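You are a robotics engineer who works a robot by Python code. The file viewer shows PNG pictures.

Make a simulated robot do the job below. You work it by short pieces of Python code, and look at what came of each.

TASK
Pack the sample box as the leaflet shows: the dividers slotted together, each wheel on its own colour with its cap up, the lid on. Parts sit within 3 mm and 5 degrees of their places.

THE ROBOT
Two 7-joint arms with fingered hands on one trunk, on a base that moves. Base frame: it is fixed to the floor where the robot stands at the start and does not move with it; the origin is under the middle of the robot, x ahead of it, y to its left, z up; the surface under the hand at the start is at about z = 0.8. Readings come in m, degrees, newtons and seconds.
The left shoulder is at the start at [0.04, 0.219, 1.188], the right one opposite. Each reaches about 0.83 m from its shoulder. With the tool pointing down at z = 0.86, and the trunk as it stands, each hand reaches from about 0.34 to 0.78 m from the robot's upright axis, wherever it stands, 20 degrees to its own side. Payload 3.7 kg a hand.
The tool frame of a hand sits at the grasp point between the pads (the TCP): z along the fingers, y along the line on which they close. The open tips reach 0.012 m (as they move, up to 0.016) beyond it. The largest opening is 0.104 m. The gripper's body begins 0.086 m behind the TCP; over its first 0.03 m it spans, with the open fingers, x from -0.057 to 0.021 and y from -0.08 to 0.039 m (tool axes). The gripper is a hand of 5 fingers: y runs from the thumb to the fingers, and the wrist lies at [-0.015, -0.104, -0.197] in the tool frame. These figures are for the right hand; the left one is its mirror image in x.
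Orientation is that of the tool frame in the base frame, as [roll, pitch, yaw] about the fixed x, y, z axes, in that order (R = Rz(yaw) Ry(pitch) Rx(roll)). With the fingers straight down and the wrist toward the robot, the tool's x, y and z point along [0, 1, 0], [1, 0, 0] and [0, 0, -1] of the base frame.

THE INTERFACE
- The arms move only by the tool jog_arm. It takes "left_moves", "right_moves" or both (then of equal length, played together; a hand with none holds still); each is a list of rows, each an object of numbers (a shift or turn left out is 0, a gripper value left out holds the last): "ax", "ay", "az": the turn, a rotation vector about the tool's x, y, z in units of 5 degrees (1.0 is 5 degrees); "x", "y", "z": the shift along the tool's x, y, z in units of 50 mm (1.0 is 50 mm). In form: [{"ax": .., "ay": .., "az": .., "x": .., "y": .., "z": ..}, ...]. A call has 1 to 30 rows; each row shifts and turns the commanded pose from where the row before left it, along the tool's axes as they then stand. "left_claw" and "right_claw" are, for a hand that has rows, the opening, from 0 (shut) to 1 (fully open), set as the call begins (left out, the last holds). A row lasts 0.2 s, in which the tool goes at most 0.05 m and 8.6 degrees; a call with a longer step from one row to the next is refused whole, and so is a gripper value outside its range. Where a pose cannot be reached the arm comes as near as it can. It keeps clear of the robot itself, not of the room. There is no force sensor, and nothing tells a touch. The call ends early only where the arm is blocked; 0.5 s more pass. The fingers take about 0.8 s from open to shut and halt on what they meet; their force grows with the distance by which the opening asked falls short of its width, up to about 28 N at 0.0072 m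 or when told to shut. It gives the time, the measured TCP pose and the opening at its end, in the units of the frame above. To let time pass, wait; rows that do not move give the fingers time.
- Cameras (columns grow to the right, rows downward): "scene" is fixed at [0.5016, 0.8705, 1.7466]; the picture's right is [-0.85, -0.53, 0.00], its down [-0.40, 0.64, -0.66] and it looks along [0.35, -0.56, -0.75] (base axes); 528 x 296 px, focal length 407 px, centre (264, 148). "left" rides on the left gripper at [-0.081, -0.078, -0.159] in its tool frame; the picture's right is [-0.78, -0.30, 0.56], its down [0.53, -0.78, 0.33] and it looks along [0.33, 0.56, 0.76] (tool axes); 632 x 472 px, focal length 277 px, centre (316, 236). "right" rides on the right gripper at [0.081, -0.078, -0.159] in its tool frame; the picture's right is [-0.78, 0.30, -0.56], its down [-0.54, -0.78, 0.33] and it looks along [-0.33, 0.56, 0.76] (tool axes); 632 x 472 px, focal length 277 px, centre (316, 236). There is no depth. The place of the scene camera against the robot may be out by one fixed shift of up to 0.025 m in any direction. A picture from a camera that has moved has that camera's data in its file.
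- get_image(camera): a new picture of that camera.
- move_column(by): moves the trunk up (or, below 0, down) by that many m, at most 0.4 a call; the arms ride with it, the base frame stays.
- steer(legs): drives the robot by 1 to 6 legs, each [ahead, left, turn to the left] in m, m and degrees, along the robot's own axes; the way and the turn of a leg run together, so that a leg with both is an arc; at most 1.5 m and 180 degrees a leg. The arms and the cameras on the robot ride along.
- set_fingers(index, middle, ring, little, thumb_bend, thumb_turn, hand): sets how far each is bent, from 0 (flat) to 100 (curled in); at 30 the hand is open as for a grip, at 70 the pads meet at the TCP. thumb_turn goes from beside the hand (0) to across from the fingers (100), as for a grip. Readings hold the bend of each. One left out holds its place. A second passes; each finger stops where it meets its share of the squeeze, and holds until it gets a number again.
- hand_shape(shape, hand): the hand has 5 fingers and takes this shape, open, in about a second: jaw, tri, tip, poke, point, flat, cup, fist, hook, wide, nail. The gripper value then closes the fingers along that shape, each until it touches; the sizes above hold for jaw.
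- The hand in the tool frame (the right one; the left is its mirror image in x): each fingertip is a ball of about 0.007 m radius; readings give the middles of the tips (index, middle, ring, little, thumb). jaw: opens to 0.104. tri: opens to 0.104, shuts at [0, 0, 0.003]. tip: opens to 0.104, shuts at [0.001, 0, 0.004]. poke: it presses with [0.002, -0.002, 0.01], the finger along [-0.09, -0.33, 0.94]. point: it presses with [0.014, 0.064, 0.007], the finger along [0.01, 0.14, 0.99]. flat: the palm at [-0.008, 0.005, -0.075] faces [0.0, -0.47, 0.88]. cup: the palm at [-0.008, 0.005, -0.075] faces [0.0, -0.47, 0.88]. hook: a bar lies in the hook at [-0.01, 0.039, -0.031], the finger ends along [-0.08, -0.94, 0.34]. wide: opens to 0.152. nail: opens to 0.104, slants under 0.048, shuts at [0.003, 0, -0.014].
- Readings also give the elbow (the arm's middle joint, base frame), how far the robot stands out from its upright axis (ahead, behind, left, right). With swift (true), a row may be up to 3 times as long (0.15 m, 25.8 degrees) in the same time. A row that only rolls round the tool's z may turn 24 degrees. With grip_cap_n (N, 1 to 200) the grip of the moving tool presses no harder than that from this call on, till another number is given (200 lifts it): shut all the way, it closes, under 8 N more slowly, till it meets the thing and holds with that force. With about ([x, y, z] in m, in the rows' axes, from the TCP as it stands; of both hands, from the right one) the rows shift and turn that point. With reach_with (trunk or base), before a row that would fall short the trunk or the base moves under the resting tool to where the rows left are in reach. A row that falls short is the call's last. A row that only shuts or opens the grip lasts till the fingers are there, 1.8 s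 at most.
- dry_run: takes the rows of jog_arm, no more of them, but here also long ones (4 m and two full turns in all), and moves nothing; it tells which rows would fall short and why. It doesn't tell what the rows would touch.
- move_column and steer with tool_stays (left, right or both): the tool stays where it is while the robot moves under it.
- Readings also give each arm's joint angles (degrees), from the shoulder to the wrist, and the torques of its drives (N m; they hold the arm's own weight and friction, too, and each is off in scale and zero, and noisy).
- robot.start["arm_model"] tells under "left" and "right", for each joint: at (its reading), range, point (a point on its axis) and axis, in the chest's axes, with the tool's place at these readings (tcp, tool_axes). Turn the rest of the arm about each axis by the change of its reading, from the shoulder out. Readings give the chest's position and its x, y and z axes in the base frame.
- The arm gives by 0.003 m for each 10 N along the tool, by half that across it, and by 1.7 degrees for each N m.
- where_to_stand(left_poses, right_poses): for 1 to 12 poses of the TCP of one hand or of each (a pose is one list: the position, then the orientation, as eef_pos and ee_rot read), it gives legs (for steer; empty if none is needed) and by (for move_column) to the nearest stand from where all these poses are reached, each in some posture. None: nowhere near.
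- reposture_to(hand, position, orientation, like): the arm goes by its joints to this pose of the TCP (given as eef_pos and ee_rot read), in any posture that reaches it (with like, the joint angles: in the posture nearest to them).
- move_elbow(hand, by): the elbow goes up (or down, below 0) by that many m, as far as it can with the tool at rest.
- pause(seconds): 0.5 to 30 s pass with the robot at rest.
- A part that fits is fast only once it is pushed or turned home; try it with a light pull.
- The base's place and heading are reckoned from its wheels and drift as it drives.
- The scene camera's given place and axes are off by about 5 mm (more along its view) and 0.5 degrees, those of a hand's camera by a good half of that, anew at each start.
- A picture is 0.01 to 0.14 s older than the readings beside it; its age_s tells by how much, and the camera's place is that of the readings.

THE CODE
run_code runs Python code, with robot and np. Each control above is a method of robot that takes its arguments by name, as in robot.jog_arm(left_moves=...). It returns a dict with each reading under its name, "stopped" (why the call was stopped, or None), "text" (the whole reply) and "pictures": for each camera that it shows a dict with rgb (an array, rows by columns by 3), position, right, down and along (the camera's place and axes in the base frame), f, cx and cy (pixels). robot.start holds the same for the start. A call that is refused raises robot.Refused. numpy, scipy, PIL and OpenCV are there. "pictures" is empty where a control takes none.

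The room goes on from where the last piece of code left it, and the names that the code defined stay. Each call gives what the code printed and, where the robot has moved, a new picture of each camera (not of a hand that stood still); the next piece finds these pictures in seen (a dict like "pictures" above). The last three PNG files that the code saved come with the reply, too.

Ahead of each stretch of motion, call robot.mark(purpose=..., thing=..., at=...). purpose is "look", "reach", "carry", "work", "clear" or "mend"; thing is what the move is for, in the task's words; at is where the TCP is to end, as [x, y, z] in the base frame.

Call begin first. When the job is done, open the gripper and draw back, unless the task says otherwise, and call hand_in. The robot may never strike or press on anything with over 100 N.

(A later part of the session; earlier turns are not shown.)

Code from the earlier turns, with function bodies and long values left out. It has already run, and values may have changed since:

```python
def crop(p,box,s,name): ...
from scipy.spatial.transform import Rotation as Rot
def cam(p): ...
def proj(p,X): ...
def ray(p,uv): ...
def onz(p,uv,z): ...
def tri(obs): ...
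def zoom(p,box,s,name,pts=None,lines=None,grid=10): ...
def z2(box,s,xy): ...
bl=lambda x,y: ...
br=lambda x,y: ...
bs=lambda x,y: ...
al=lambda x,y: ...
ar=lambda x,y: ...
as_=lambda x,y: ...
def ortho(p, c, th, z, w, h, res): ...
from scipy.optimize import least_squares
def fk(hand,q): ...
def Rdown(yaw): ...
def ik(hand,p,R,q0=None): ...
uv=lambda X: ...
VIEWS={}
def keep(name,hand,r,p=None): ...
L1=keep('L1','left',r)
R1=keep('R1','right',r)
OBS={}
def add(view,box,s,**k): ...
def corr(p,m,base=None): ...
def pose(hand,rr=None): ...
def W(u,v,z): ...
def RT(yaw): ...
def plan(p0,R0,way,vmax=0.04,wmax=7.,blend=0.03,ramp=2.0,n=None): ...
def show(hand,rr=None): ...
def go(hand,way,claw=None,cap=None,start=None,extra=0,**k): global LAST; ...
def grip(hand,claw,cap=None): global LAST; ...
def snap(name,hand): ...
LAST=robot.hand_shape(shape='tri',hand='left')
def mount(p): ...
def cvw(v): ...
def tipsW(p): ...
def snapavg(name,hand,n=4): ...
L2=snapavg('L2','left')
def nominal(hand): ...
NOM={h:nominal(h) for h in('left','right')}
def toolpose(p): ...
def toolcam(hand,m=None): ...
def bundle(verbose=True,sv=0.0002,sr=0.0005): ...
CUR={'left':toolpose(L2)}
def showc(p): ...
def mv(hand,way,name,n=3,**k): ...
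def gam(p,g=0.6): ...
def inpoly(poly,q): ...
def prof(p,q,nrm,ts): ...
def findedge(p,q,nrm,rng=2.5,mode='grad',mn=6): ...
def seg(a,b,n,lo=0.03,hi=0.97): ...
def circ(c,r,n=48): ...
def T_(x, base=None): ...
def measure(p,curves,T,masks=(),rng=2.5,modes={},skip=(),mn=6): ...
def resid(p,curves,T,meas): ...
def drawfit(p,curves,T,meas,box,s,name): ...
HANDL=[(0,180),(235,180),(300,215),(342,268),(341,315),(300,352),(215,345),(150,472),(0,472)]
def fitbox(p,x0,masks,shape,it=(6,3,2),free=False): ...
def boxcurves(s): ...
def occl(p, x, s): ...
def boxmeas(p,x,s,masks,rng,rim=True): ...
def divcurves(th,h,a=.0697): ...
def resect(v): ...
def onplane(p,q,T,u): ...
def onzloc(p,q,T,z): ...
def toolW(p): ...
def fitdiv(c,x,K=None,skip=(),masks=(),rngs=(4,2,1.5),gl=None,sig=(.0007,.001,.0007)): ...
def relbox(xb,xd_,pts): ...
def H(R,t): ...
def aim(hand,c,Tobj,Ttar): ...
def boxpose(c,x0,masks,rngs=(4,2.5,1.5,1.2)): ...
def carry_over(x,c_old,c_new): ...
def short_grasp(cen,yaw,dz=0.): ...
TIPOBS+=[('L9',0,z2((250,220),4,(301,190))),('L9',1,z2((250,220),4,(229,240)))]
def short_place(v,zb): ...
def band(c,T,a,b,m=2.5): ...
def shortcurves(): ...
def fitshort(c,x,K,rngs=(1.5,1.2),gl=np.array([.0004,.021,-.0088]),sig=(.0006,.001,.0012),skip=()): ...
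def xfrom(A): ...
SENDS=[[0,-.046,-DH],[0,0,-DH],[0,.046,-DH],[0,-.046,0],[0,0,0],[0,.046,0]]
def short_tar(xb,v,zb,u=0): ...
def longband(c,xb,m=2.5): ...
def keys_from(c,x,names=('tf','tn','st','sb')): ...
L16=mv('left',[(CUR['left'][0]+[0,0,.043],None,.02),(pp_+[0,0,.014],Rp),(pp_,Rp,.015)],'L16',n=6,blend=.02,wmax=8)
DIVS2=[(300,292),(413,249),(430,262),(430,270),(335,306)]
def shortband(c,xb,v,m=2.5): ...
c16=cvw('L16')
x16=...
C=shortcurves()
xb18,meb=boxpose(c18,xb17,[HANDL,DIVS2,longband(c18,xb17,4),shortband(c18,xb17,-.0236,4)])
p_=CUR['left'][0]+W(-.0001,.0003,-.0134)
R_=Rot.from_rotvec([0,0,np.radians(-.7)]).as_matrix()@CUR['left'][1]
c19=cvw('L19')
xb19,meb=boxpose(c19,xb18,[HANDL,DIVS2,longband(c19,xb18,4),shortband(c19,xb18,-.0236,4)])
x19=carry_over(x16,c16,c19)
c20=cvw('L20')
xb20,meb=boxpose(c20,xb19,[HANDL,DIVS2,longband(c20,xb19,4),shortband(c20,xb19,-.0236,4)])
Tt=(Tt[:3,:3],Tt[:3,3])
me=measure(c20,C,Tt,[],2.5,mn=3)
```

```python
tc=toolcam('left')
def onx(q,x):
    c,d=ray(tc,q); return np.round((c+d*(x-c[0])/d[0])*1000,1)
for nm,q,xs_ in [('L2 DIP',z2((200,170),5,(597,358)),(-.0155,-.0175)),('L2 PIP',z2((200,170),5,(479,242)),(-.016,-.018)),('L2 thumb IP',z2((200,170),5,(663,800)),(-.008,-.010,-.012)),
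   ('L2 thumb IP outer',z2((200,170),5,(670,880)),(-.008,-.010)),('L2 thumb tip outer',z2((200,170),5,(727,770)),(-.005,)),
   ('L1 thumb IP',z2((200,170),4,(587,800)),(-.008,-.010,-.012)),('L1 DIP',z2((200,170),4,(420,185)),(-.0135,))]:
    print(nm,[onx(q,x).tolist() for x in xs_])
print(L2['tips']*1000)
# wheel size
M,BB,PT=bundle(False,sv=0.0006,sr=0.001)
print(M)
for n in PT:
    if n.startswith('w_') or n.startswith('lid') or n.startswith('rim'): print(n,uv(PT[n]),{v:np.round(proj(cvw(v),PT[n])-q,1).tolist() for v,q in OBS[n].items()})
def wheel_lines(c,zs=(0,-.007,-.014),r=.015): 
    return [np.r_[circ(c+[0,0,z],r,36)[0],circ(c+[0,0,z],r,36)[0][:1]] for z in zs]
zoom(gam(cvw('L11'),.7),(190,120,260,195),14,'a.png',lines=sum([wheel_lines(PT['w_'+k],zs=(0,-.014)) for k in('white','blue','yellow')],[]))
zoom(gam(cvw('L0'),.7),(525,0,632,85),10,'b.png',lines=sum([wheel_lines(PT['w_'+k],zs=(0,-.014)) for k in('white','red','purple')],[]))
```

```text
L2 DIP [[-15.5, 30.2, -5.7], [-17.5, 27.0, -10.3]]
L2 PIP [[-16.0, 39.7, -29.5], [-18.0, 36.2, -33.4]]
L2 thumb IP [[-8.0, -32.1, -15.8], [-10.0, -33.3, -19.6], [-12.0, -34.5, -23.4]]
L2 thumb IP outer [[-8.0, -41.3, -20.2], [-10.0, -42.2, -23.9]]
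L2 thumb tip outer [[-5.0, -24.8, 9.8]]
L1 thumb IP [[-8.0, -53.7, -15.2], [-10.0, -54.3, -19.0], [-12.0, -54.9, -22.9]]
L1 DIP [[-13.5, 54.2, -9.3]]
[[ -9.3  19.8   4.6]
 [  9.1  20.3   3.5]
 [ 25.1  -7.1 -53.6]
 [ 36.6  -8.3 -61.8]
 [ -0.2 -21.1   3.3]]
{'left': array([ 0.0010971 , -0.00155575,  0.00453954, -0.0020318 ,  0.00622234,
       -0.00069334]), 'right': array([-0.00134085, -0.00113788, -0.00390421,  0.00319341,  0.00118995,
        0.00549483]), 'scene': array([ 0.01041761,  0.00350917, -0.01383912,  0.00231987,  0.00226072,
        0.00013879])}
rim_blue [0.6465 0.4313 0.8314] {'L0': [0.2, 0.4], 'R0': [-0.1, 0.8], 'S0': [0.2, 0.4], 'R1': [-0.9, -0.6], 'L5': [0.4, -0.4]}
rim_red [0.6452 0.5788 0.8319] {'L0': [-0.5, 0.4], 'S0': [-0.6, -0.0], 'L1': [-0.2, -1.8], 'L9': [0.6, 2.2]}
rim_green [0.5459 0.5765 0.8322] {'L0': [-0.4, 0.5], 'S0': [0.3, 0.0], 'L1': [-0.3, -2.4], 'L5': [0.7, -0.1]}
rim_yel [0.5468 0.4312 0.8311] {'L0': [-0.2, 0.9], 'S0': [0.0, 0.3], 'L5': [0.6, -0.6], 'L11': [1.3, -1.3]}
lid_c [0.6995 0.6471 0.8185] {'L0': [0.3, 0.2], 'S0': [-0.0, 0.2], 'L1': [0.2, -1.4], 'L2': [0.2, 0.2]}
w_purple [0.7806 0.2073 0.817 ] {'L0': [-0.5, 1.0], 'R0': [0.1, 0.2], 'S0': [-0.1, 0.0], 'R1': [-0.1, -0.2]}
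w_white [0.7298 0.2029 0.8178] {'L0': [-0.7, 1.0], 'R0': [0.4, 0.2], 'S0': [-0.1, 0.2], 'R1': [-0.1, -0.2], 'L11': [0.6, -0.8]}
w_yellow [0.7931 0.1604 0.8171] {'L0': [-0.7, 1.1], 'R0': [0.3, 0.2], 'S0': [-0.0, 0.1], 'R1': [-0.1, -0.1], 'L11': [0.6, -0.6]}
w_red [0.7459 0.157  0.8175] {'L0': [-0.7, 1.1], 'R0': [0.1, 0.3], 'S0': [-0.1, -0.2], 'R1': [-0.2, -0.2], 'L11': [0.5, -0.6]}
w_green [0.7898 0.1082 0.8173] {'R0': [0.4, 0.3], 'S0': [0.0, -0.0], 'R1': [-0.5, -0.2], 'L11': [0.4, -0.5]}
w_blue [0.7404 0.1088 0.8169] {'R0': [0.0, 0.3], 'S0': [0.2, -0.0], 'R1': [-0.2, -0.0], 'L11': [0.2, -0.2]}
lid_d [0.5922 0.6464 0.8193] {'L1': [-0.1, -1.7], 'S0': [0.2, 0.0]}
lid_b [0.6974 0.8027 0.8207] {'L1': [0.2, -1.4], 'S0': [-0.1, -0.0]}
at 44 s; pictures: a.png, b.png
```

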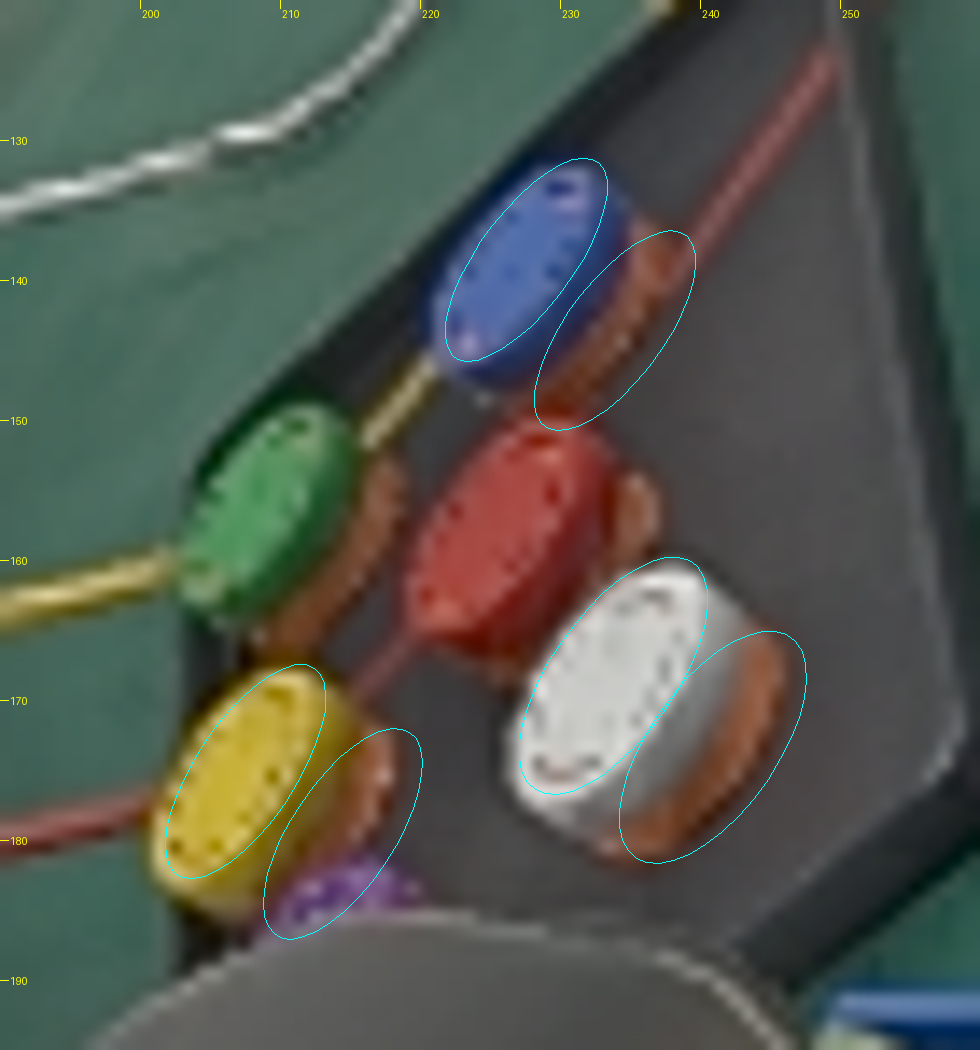

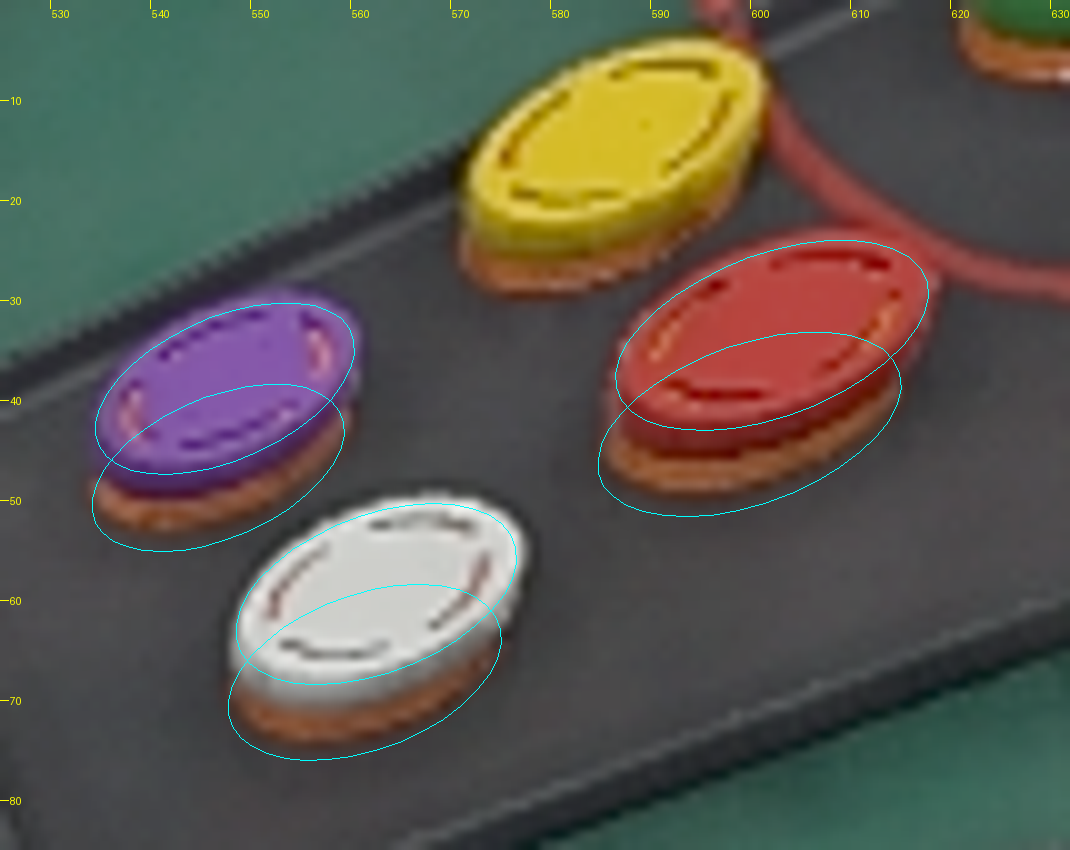

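```python
ch=np.array(LAST['chest position']); CA=np.array(LAST['chest axes']).T
def ikw(hand,p,R,q0=None): return ik(hand,CA.T@(p-ch),CA.T@R,q0)
for nm,u,v in [('white',.73,.203),('purple',.781,.207),('green',.79,.108),('blue',.74,.109),('c_green',.572,.552),('c_red',.62,.552),('c_yellow',.572,.456)]:
    for yaw in(-45,-25,0,15,30,45):
        q,e=ikw('right',W(u,v,.83),RT(yaw)); print(nm,yaw,np.round(q),round(e,1))
print(uv(pose('right')[0]))
zoom(gam(L16,.6),(150,95,265,200),9,'a.png')
```

```text
white -45 [  69.   27.  -86.   77. -144.   86.  -78.] 0.0
white -25 [  67.   33.  -86.   84. -146.   74.  -94.] 0.0
white 0 [  67.   40.  -85.   86. -140.   57. -119.] 0.0
white 15 [  67.   42.  -85.   84. -129.   47. -140.] 0.0
white 30 [  66.   42.  -82.   79. -113.   42. -168.] 0.0
white 45 [  97.   35. -136.   83.  -90.   12. -169.] 33.6
purple -45 [  71.   19.  -87.   59. -142.   79.  -85.] 0.0
purple -25 [  70.   26.  -86.   68. -142.   68. -101.] 0.0
purple 0 [  69.   32.  -84.   70. -134.   52. -128.] 0.0
purple 15 [  68.   34.  -83.   68. -122.   45. -151.] 0.0
purple 30 [  86.   32. -116.   66.  -90.   25. -169.] 11.1
purple 45 [  94.   31. -132.   74.  -90.   13. -169.] 55.8
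green -45 [  71.   29.  -85.   59. -140.   72.  -93.] 0.0
green -25 [  69.   36.  -84.   65. -138.   60. -110.] 0.0
green 0 [  68.   40.  -82.   65. -124.   45. -143.] 0.0
green 15 [  76.   41.  -97.   60.  -98.   34. -169.] 0.0
green 30 [  90.   40. -125.   70.  -90.   19. -169.] 44.6
green 45 [  99.   36. -144.   76.  -91.    4. -169.] 86.1
blue -45 [  68.   37.  -85.   77. -143.   78.  -86.] 0.0
blue -25 [  67.   43.  -84.   82. -142.   65. -103.] 0.0
blue 0 [  66.   49.  -84.   81. -131.   48. -132.] 0.0
blue 15 [  66.   50.  -83.   77. -116.   41. -158.] 0.0
blue 30 [  94.   45. -129.   78.  -90.   17. -169.] 23.5
blue 45 [ 101.   42. -144.   84.  -94.    6. -169.] 65.0
c_green -45 [  63.  -20.  -90.   63. -147.  107.  -55.] 19.5
c_green -25 [  66.  -18.  -96.   68. -145.   99.  -66.] 0.0
c_green 0 [  66.   -9.  -96.   80. -150.   87.  -85.] 0.0
c_green 15 [  66.   -4.  -95.   85. -150.   78.  -97.] 0.0
c_green 30 [  66.    0.  -94.   87. -148.   68. -112.] 0.0
c_green 45 [  67.    3.  -93.   87. -141.   58. -129.] 0.0
c_red -45 [  66.  -20.  -90.   55. -145.  101.  -60.] 27.9
c_red -25 [  68.  -20.  -95.   56. -144.   91.  -73.] 0.0
c_red 0 [  68.  -10.  -95.   70. -148.   80.  -90.] 0.0
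c_red 15 [  68.   -5.  -94.   75. -147.   71. -104.] 0.0
c_red 30 [  68.   -1.  -93.   77. -143.   62. -119.] 0.0
c_red 45 [  68.    1.  -92.   76. -135.   53. -138.] 0.0
c_yellow -45 [  64.   -6.  -91.   81. -144.  112.  -52.] 0.0
c_yellow -25 [  64.    0.  -93.   90. -149.  104.  -66.] 0.0
c_yellow 0 [  65.    9.  -94.   99. -153.   89.  -85.] 0.0
c_yellow 15 [  64.   13.  -93.  102. -153.   79.  -99.] 0.0
c_yellow 30 [  65.   17.  -92.  103. -149.   68. -114.] 0.0
c_yellow 45 [  66.   20.  -92.  102. -141.   57. -132.] 0.0
[0.7106 0.2356 1.1068]
at 44 s; pictures: a.png
```

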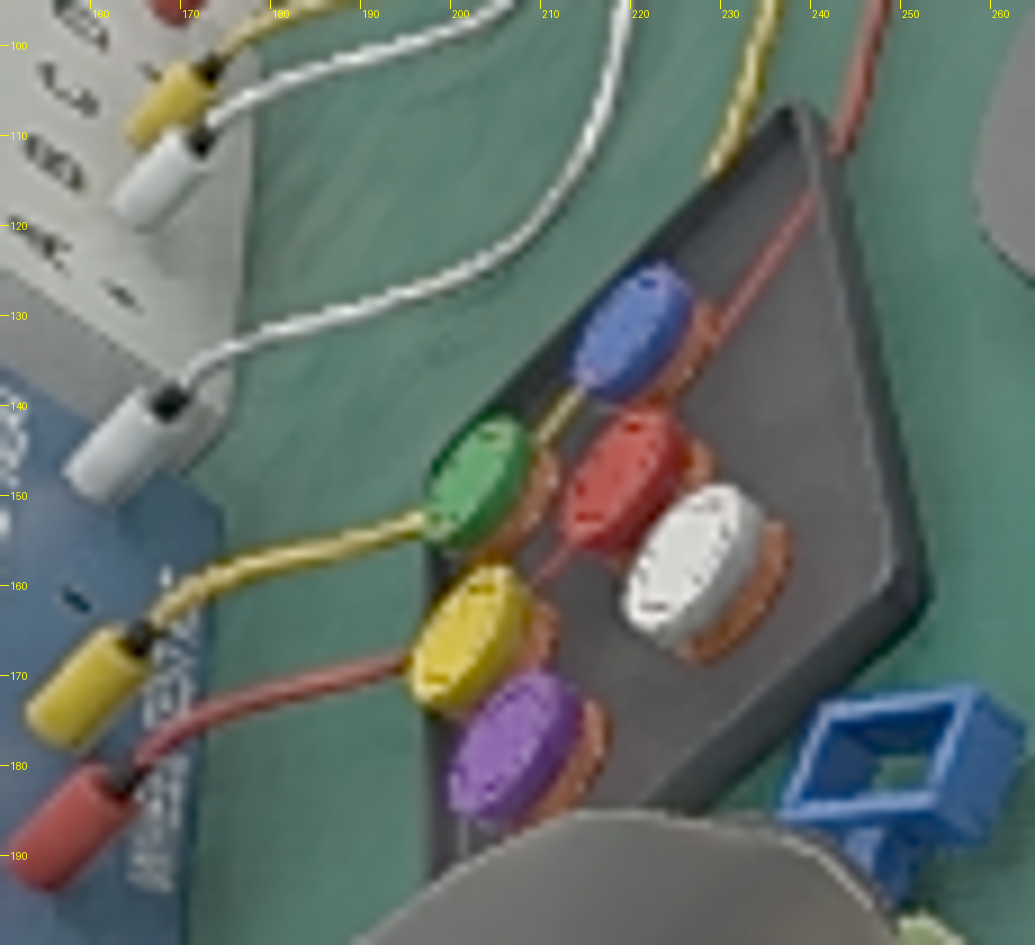

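```python
robot.mark(purpose='clear',thing='second short divider',at=(CUR['left'][0]+[0,0,.05]).tolist())
grip('left',0.18)
robot.mark(purpose='reach',thing='white wheel',at=(PT['w_white']+[0,0,.001]).tolist())
LAST=robot.hand_shape(shape='tip',hand='right'); show('right')
Rx=snapavg('R2','right'); ta,Ra=toolpose(Rx); tb_,Rb_=toolpose(R1)
CUR['right']=((ta+tb_+Rx['tcp']+R1['tcp'])/4,Ra)
wl=[(CUR['left'][0]+[0,0,.06],None,.025),(W(.640,.7245,.905),RT(.6))]
wr=[(W(.7298,.2029,.868),RT(-35))]
N=max(len(plan(*CUR['left'],wl,blend=.025,wmax=8)),len(plan(*CUR['right'],wr)))
LAST=robot.jog_arm(left_moves=plan(*CUR['left'],wl,blend=.025,wmax=8,n=N),right_moves=plan(*CUR['right'],wr,n=N),right_claw=0.37)
CUR['left']=wl[-1]; CUR['right']=wr[-1]; show('left'); show('right')
L21=snapavg('L21','left',6); R3=snapavg('R3','right',6); showc(L21); showc(R3); S3=snapavg('S3','scene',6)
zoom(gam(cvw('R3'),.6),(170,190,400,420),5,'a.png',pts=[PT[n] for n in PT]+list(tipsW(R3)))
zoom(S3,(265,155,350,228),12,'b.png')
```

```text
left t 45.6 uvz [0.6168 0.5264 0.82  ] yaw -82.34 zaxis [-0.0162 -0.0497 -0.9986] gap 0.0207 stopped None chest [0.2733, 0.313, 1.1892]
  tips [[-0.0097, 0.0167, 0.0047], [0.0096, 0.0161, 0.0041], [0.0251, -0.0069, -0.0561], [0.0369, -0.0071, -0.0635], [-0.0003, -0.0175, 0.0025]] bend [63.0, 63.0, 96.0, 97.0, 62.0, 100.0]
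  q [59.7, 42.6, -76.6, 84.6, 101.5, -54.1, -54.9] tau [16.78, 1.93, 5.12, 1.67, 0.89, 0.38, 0.0]
right t 46.5 uvz [0.711  0.2357 1.1066] yaw 0.8 zaxis [-0.0017 -0.     -1.    ] gap 0.1036 stopped None chest [0.2733, 0.3131, 1.1892]
  tips [[-0.0002, 0.0586, 0.0032], [-0.0089, -0.0041, -0.0465], [-0.0254, -0.0069, -0.0524], [-0.036, -0.0091, -0.0572], [0.0004, -0.0596, 0.0024]] bend [30.0, 92.0, 94.0, 93.0, 30.0, 97.0]
  q [94.1, 39.0, -74.3, 95.7, -115.6, 86.6, -126.1] tau [16.7, -1.12, 7.59, -0.32, -0.55, -0.37, -0.07]
left t 50.7 uvz [0.6401 0.7249 0.9012] yaw 0.5 zaxis [ 0.0035 -0.0017 -1.    ] gap 0.0207 stopped None chest [0.2733, 0.313, 1.1865]
  tips [[-0.009, 0.0162, 0.0038], [0.0096, 0.0161, 0.0041], [0.0249, -0.0066, -0.0547], [0.0367, -0.0081, -0.0625], [-0.0003, -0.0175, 0.0025]] bend [63.0, 63.0, 95.0, 96.0, 62.0, 100.0]
  q [65.1, 69.2, -76.1, 108.4, 51.9, -56.0, 48.1] tau [13.05, 2.52, 5.84, 0.84, -0.64, 0.42, 0.03]
right t 50.7 uvz [0.7269 0.2028 0.8694] yaw -34.7 zaxis [ 2.4e-03  4.0e-04 -1.0e+00] gap 0.0383 stopped None chest [0.2733, 0.313, 1.1865]
  tips [[0.001, 0.026, 0.0042], [-0.0096, -0.0037, -0.0472], [-0.0238, -0.0064, -0.0546], [-0.0368, -0.0078, -0.0615], [0.0003, -0.0271, 0.0024]] bend [55.0, 93.0, 95.0, 96.0, 55.0, 100.0]
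  q [73.1, 32.5, -86.8, 86.5, -141.3, 84.4, -85.8] tau [17.44, 0.37, 7.28, 1.03, -0.68, 0.06, -0.04]
  cam-derived [0.6411 0.7253 0.9042] yaw 0.49 zaxis [ 0.0043 -0.0014 -1.    ]
  cam-derived [0.7286 0.2027 0.8692] yaw -34.76 zaxis [ 1.7e-03 -7.0e-04 -1.0e+00]
at 51 s; pictures: scene, right, left, a.png, b.png
```

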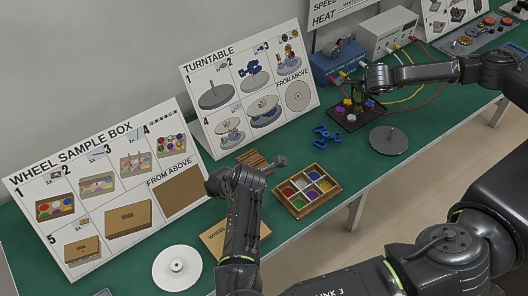

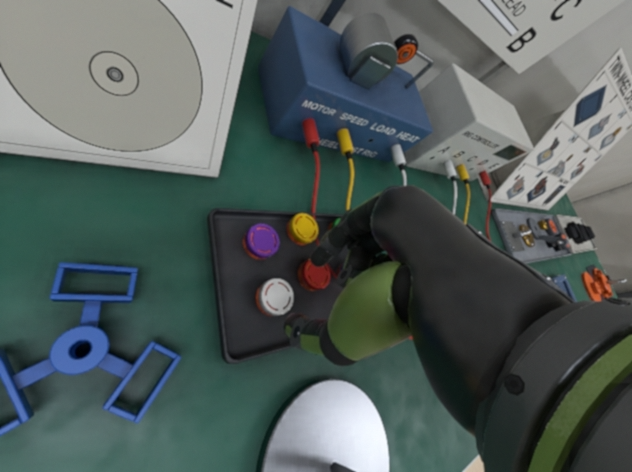

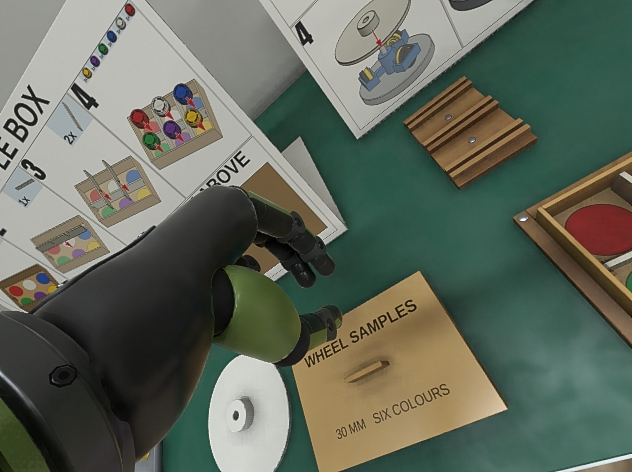

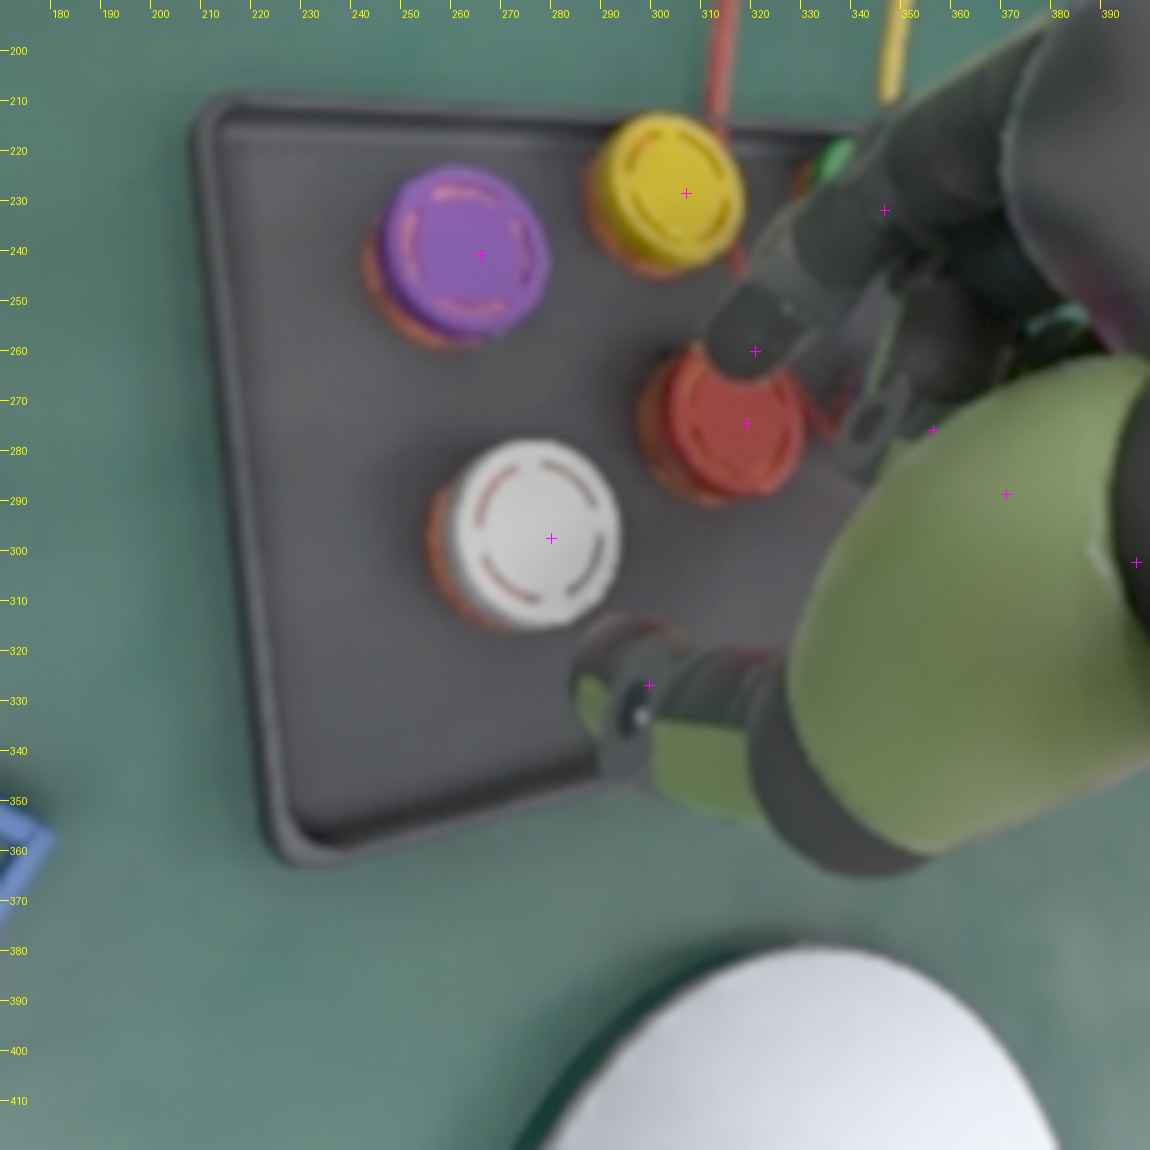

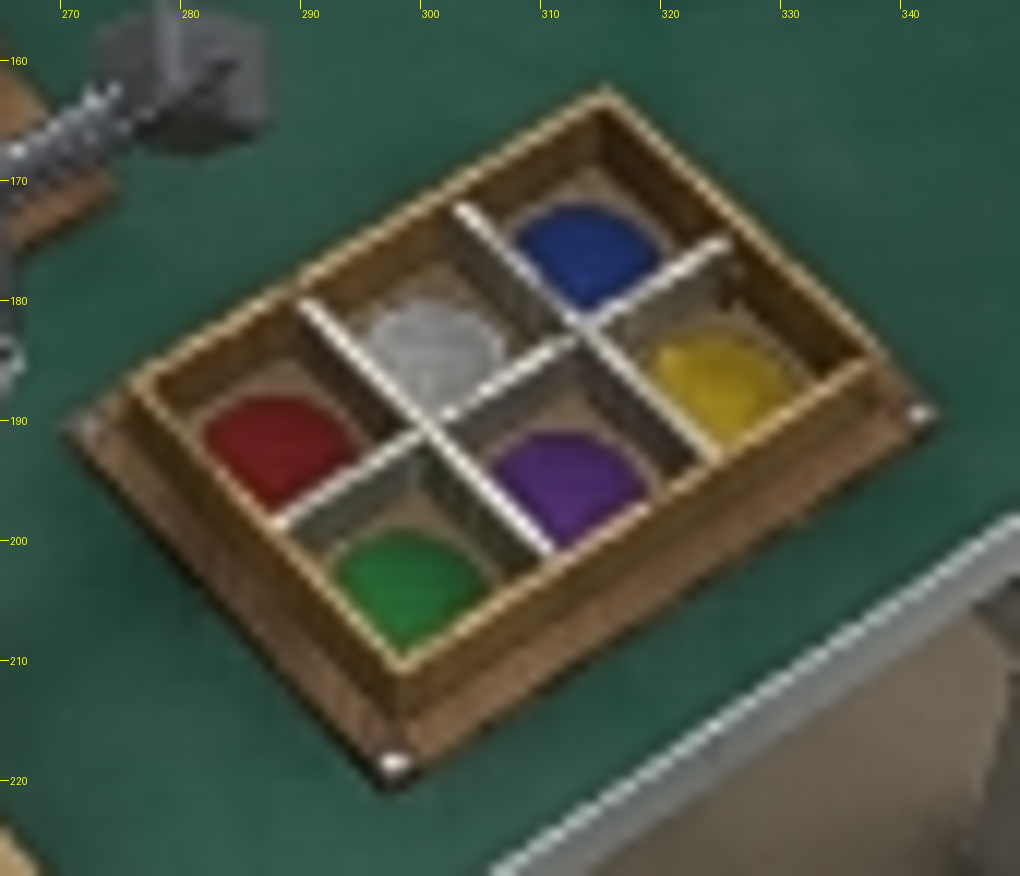

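```python
zoom(L21,(0,0,240,240),5,'a.png',grid=0)
zoom(gam(R3,.6),(235,205,345,350),8,'b.png',grid=5)
zoom(gam(R3,.7),(30,250,190,430),6,'c.png')
```

```text
at 51 s; pictures: a.png, b.png, c.png
```

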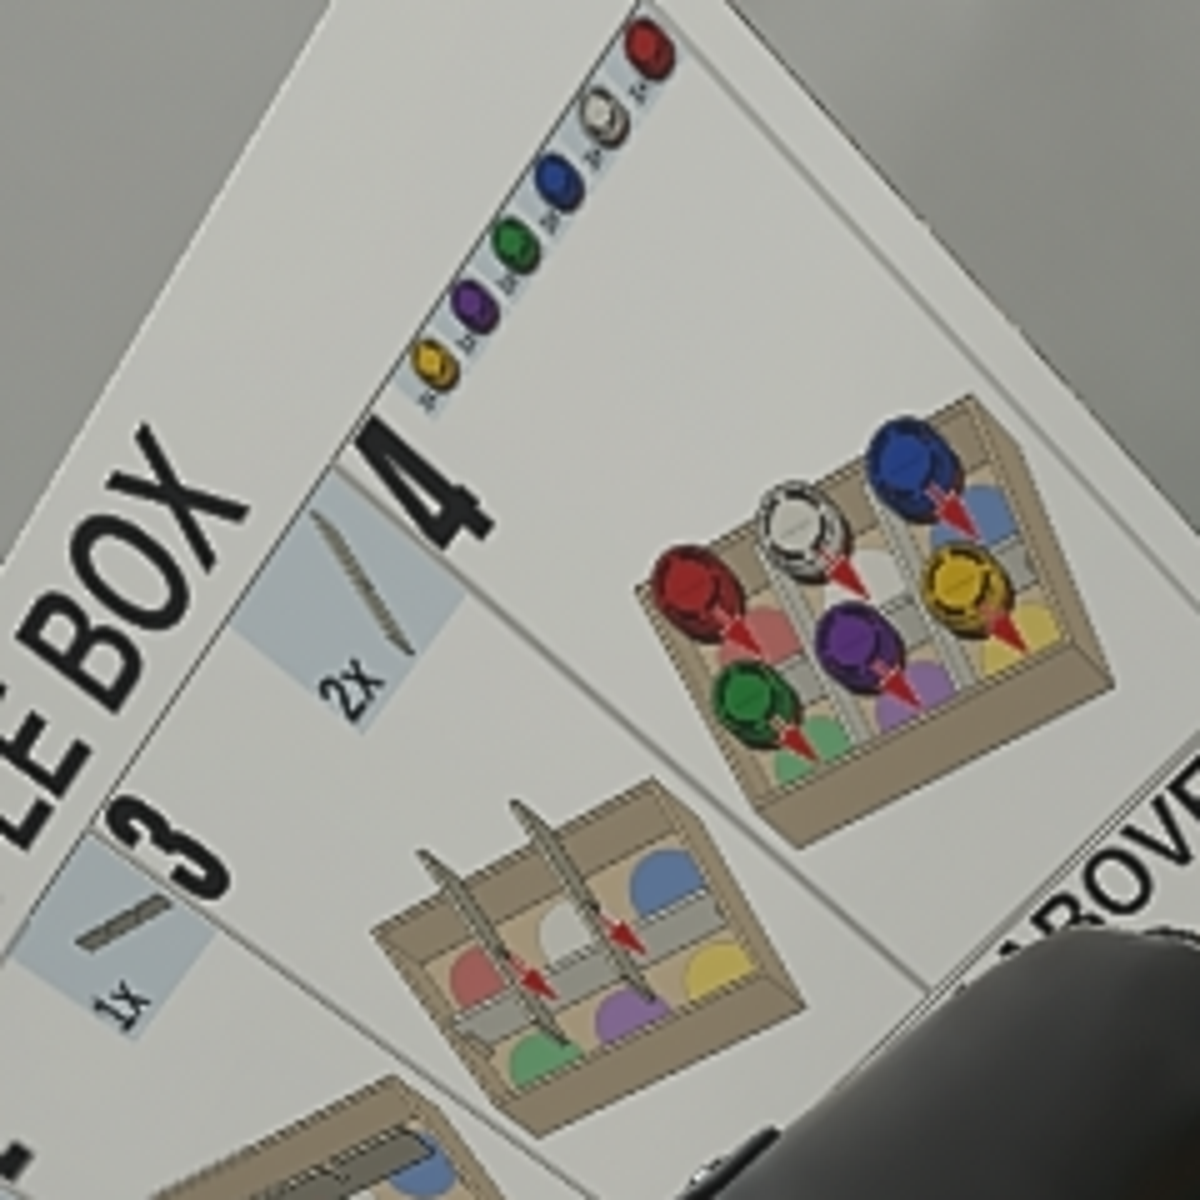

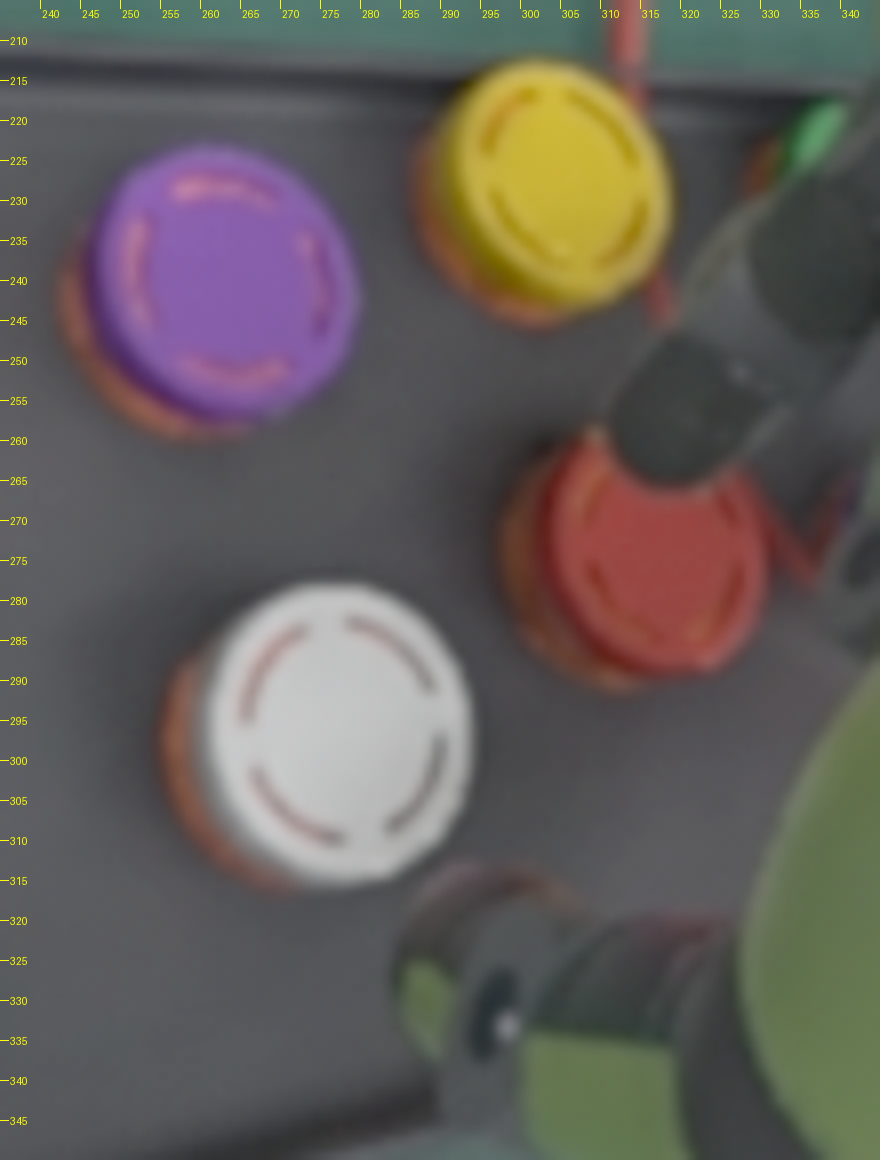

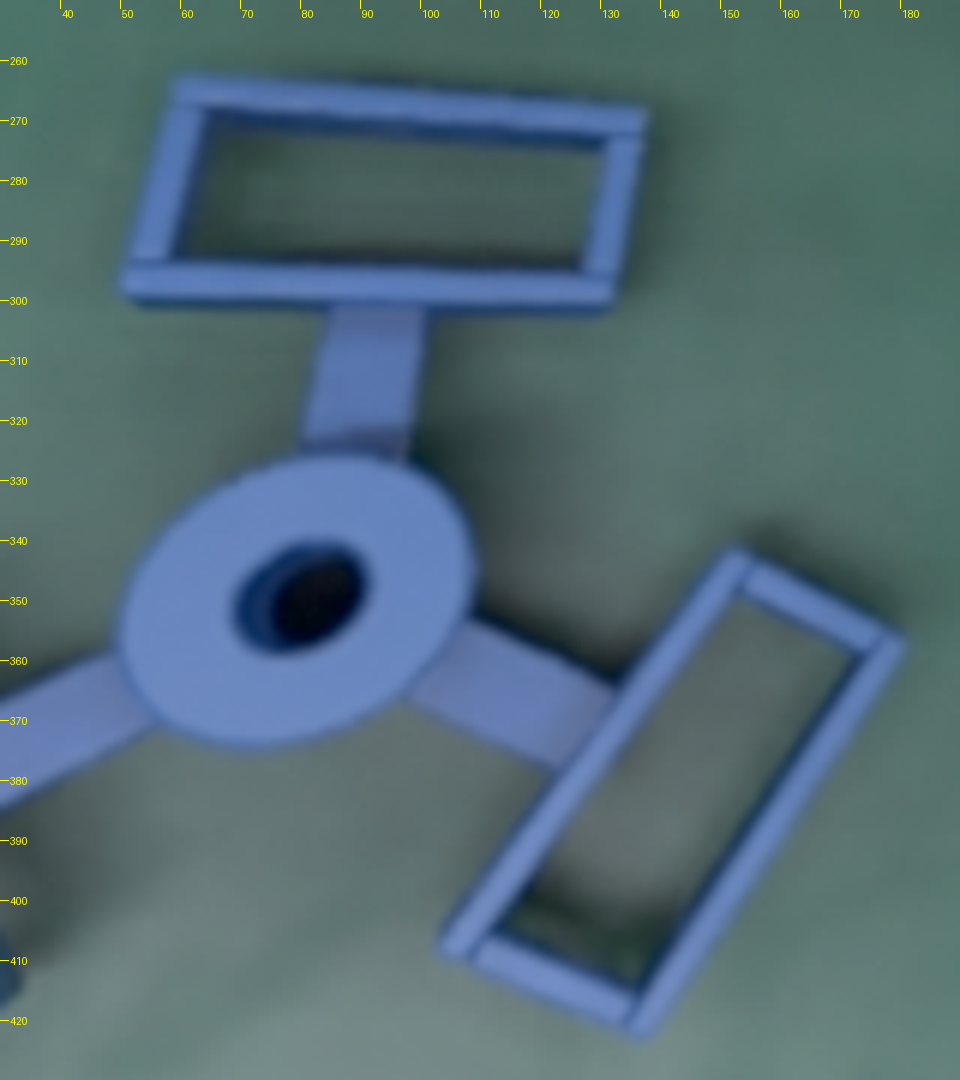

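```python
add('R3',(235,205),8,w_white=(342,730),w_purple=(228,280),w_yellow=(563,178),w_red=(660,552))
add('R3',(30,250),6,hub=(302,597))
TIPOBS+=[('R3',0,z2((235,205),8,(680,412)))]
add('L21',(0,0),1,lid_c=(419.5,270.5),lid_d=(507.5,409)) if False else None
print(NOM['right'],[mount(p) for p in VIEWS.values() if p['hand']=='right'])
NOM['right']=nominal('right')
M,BB,PT=bundle(False,sv=0.0007,sr=0.0013)
print(M)
for n in PT:
    if n.startswith('w_') or n=='hub' or n.startswith('rim'): print(n,uv(PT[n]),{v:np.round(proj(cvw(v),PT[n])-q,1).tolist() for v,q in OBS[n].items()})
cR3=resect('R3'); tR3,RR3=toolW(cR3); print('tool',uv(tR3),'cmd',uv(CUR['right'][0]))
print('tip',proj(toolcam('right'),R3['tips'][[0,4]]),TIPOBS[-1])
def fitwheel(c,c0,r=.0157,masks=(),rngs=(3,1.8),free='xy',mn=4):
    x=np.r_[c0,r]
    for rng in rngs:
        Cw=lambda y:dict(w=circ([0,0,0],y,60)); me=measure(c,Cw(x[3]),T_(np.r_[x[:3],0,0,0]),masks,rng,mn=mn)
        if free=='xy': g=lambda y:np.r_[y[0],y[1],x[2],y[2]]; y0=x[[0,1,3]]
        else: g=lambda y:np.r_[y,x[3]]; y0=x[:3]
        o=least_squares(lambda y:resid(c,Cw(g(y)[3]),T_(np.r_[g(y)[:3],0,0,0]),me),y0,loss='cauchy',f_scale=.3,x_scale=.001); x=g(o.x)
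    return x,me,np.median(np.abs(o.fun))
for k in('white','purple','yellow'):
    x,me,e=fitwheel(cR3,PT['w_'+k]); print(k,uv(x[:3]),x[3],e)
zoom(gam(cR3,.6),(235,205,345,350),8,'b.png',grid=5,lines=sum([wheel_lines(PT['w_'+k],zs=(0,),r=.0155)+wheel_lines(PT['w_'+k],zs=(-.012,),r=.015) for k in('white','red','purple','yellow')],[]))
```

```text
(array([ 0.081, -0.078, -0.159]), array([[-0.77647648,  0.29543656, -0.55659816],
       [-0.53473348, -0.77622845,  0.33396032],
       [-0.33338324,  0.556944  ,  0.76070296]])) [(array([  80.9 ,  -77.88, -158.76]), array([  38.62,  -38.65, -143.66])), (array([  78.95,  -77.05, -159.07]), array([  38.53,  -38.58, -143.57])), (array([  79.15,  -78.13, -159.56]), array([  38.66,  -38.34, -143.65])), (array([  82.18,  -76.44, -158.69]), array([  38.7 ,  -38.58, -143.63]))]
{'left': array([ 0.00109139, -0.00153993,  0.00504541, -0.00162419,  0.00610025,
       -0.00099656]), 'right': array([-5.55758747e-04,  7.05720677e-05, -3.12250541e-03,  2.02412442e-03,
        2.51198707e-03,  4.72680159e-03]), 'scene': array([ 1.08023457e-02,  3.26157077e-03, -1.38219535e-02,  2.85437290e-03,
        2.73059585e-03, -9.61187905e-05])}
rim_blue [0.6468 0.4315 0.8306] {'L0': [0.4, 0.3], 'R0': [-0.3, 0.8], 'S0': [0.2, 0.3], 'R1': [-1.4, -1.3], 'L5': [0.6, -0.3]}
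rim_red [0.6453 0.5791 0.8313] {'L0': [-0.4, 0.3], 'S0': [-0.6, -0.0], 'L1': [-0.3, -1.9], 'L9': [0.7, 2.3]}
rim_green [0.5461 0.5769 0.8315] {'L0': [-0.4, 0.5], 'S0': [0.3, 0.0], 'L1': [-0.5, -2.5], 'L5': [0.8, -0.1]}
rim_yel [0.5469 0.4314 0.8306] {'L0': [-0.0, 0.9], 'S0': [0.1, 0.3], 'L5': [0.7, -0.5], 'L11': [1.7, -0.9]}
w_purple [0.7811 0.2073 0.8155] {'L0': [-0.4, 1.1], 'R0': [-0.1, 0.2], 'S0': [-0.1, 0.1], 'R1': [-0.5, -0.6], 'R3': [1.3, 0.1]}
w_white [0.7303 0.2028 0.8167] {'L0': [-0.5, 1.0], 'R0': [0.2, 0.2], 'S0': [-0.1, 0.2], 'R1': [-0.4, -0.6], 'L11': [0.8, -0.4], 'R3': [1.2, 0.2]}
w_yellow [0.7937 0.1602 0.8159] {'L0': [-0.4, 1.0], 'R0': [0.3, 0.1], 'S0': [-0.1, 0.0], 'R1': [-0.3, -0.5], 'L11': [0.7, -0.3], 'R3': [0.8, 0.4]}
w_red [0.746  0.157  0.8165] {'L0': [-0.4, 1.1], 'R0': [-0.2, 0.2], 'S0': [-0.1, -0.1], 'R1': [-0.6, -0.4], 'L11': [0.8, -0.4], 'R3': [1.0, -0.1]}
w_green [0.7902 0.108  0.8161] {'R0': [0.2, 0.2], 'S0': [0.0, -0.0], 'R1': [-0.7, -0.5], 'L11': [0.6, -0.2]}
w_blue [0.7408 0.1086 0.8157] {'R0': [-0.1, 0.2], 'S0': [0.2, -0.0], 'R1': [-0.4, -0.3], 'L11': [0.4, 0.1]}
hub [0.7162 0.3295 0.8293] {'R1': [-0.7, -0.9], 'R0': [0.1, 0.5], 'S0': [0.0, -0.1], 'R3': [1.8, 0.5]}
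tool [0.7285 0.202  0.8697] cmd [0.7298 0.2029 0.868 ]
tip [[319.84508473 256.72368694]
 [298.45343168 322.9283773 ]] ('R3', 0, (320.0, 256.5))
white [0.7303 0.2024 0.8167] 0.015306707174648463 0.1151425470018842
purple [0.7814 0.2068 0.8155] 0.015277709558046778 0.09493046348237998
yellow [0.7941 0.1594 0.8159] 0.01543675385376935 0.07246736222124579
at 51 s; pictures: b.png
```

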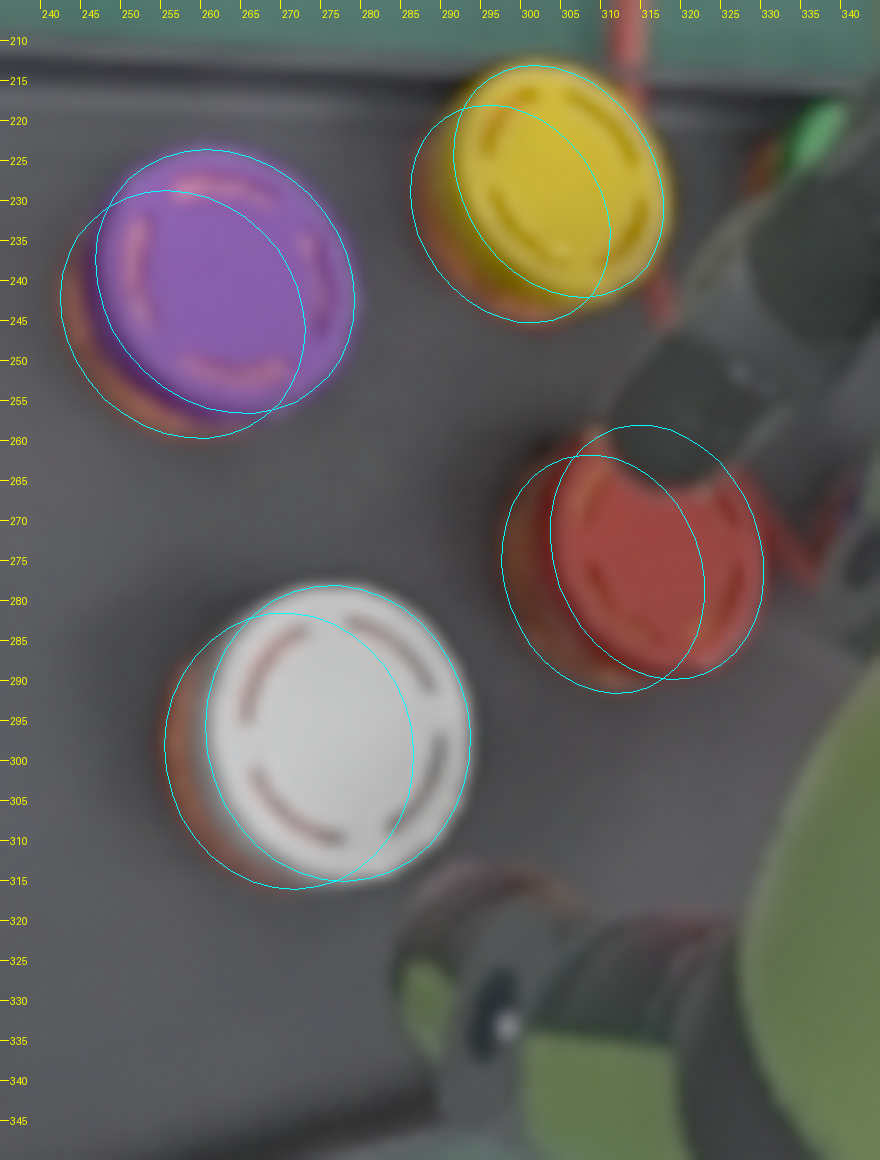

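```python
WZ=.8160; WR=.0153
def wheel_grasp(c,wxy,yaw,depth=.003):
    t,R=toolW(c); Rg=RT(yaw); tgt=np.r_[wxy[:2],WZ-depth]-Rg@[.0005,-.0004,.0035]
    return CUR['right'][0]+tgt-t,Rg
x,me,e=fitwheel(cR3,np.r_[PT['w_white'][:2],WZ])
pg,Rg=wheel_grasp(cR3,x[:3],-35); print(uv(pg))
R4=mv('right',[(pg,Rg)],'R4',vmax=.018,n=4)
cR4=cvw('R4')
zoom(gam(cR4,.6),(250,200,370,350),7,'a.png',grid=5,pts=list(proj(toolcam('right'),R4['tips'][[0,4]])))
tcR=toolcam('right')
def wheel_in_tool(p,x0=(0,0,.0005),masks=(),rngs=(5,3,1.8),r=None):
    c=dict(toolcam('right')); c['rgb']=p['rgb']; x=np.array(x0,float); C=dict(w=circ([0,0,0],r or WR,72)); I=np.eye(3)
    for rng in rngs:
        me=measure(c,C,(I,x),masks,rng,mn=4); o=least_squares(lambda y:resid(c,C,(I,y),me),x,loss='cauchy',f_scale=.3,x_scale=.001); x=o.x
    return x,me,np.median(np.abs(o.fun)),c,C
xw,me,e,c,C=wheel_in_tool(R4); print(np.round(xw*1000,1),e)
drawfit(c,C,(np.eye(3),xw),me,(270,245,350,335),11,'b.png')
```

```text
[0.7317 0.2024 0.8148]
right t 52.3 uvz [0.7323 0.2029 0.8166] yaw -34.7 zaxis [ 3.9e-03 -6.0e-04 -1.0e+00] gap 0.0383 stopped None chest [0.2733, 0.3133, 1.1865]
  tips [[0.0004, 0.026, 0.0049], [-0.0096, -0.0037, -0.0472], [-0.0238, -0.0064, -0.0546], [-0.0368, -0.0078, -0.0615], [0.0003, -0.0271, 0.0024]] bend [55.0, 93.0, 95.0, 96.0, 55.0, 100.0]
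  q [68.7, 30.3, -89.2, 80.6, -144.9, 78.4, -84.0] tau [16.36, 1.08, 6.52, 1.2, -0.55, 0.19, -0.05]
  cmd [0.7317 0.2024 0.8148] cam-cmd [ 0.1 -0.6  2. ] read-cmd [0.6 0.5 1.8] rot cam-cmd [-0.04 -0.19  0.42]
[-1.4 -0.3  2.4] 0.159528796124722
at 52 s; pictures: scene, right, a.png, b.png
```

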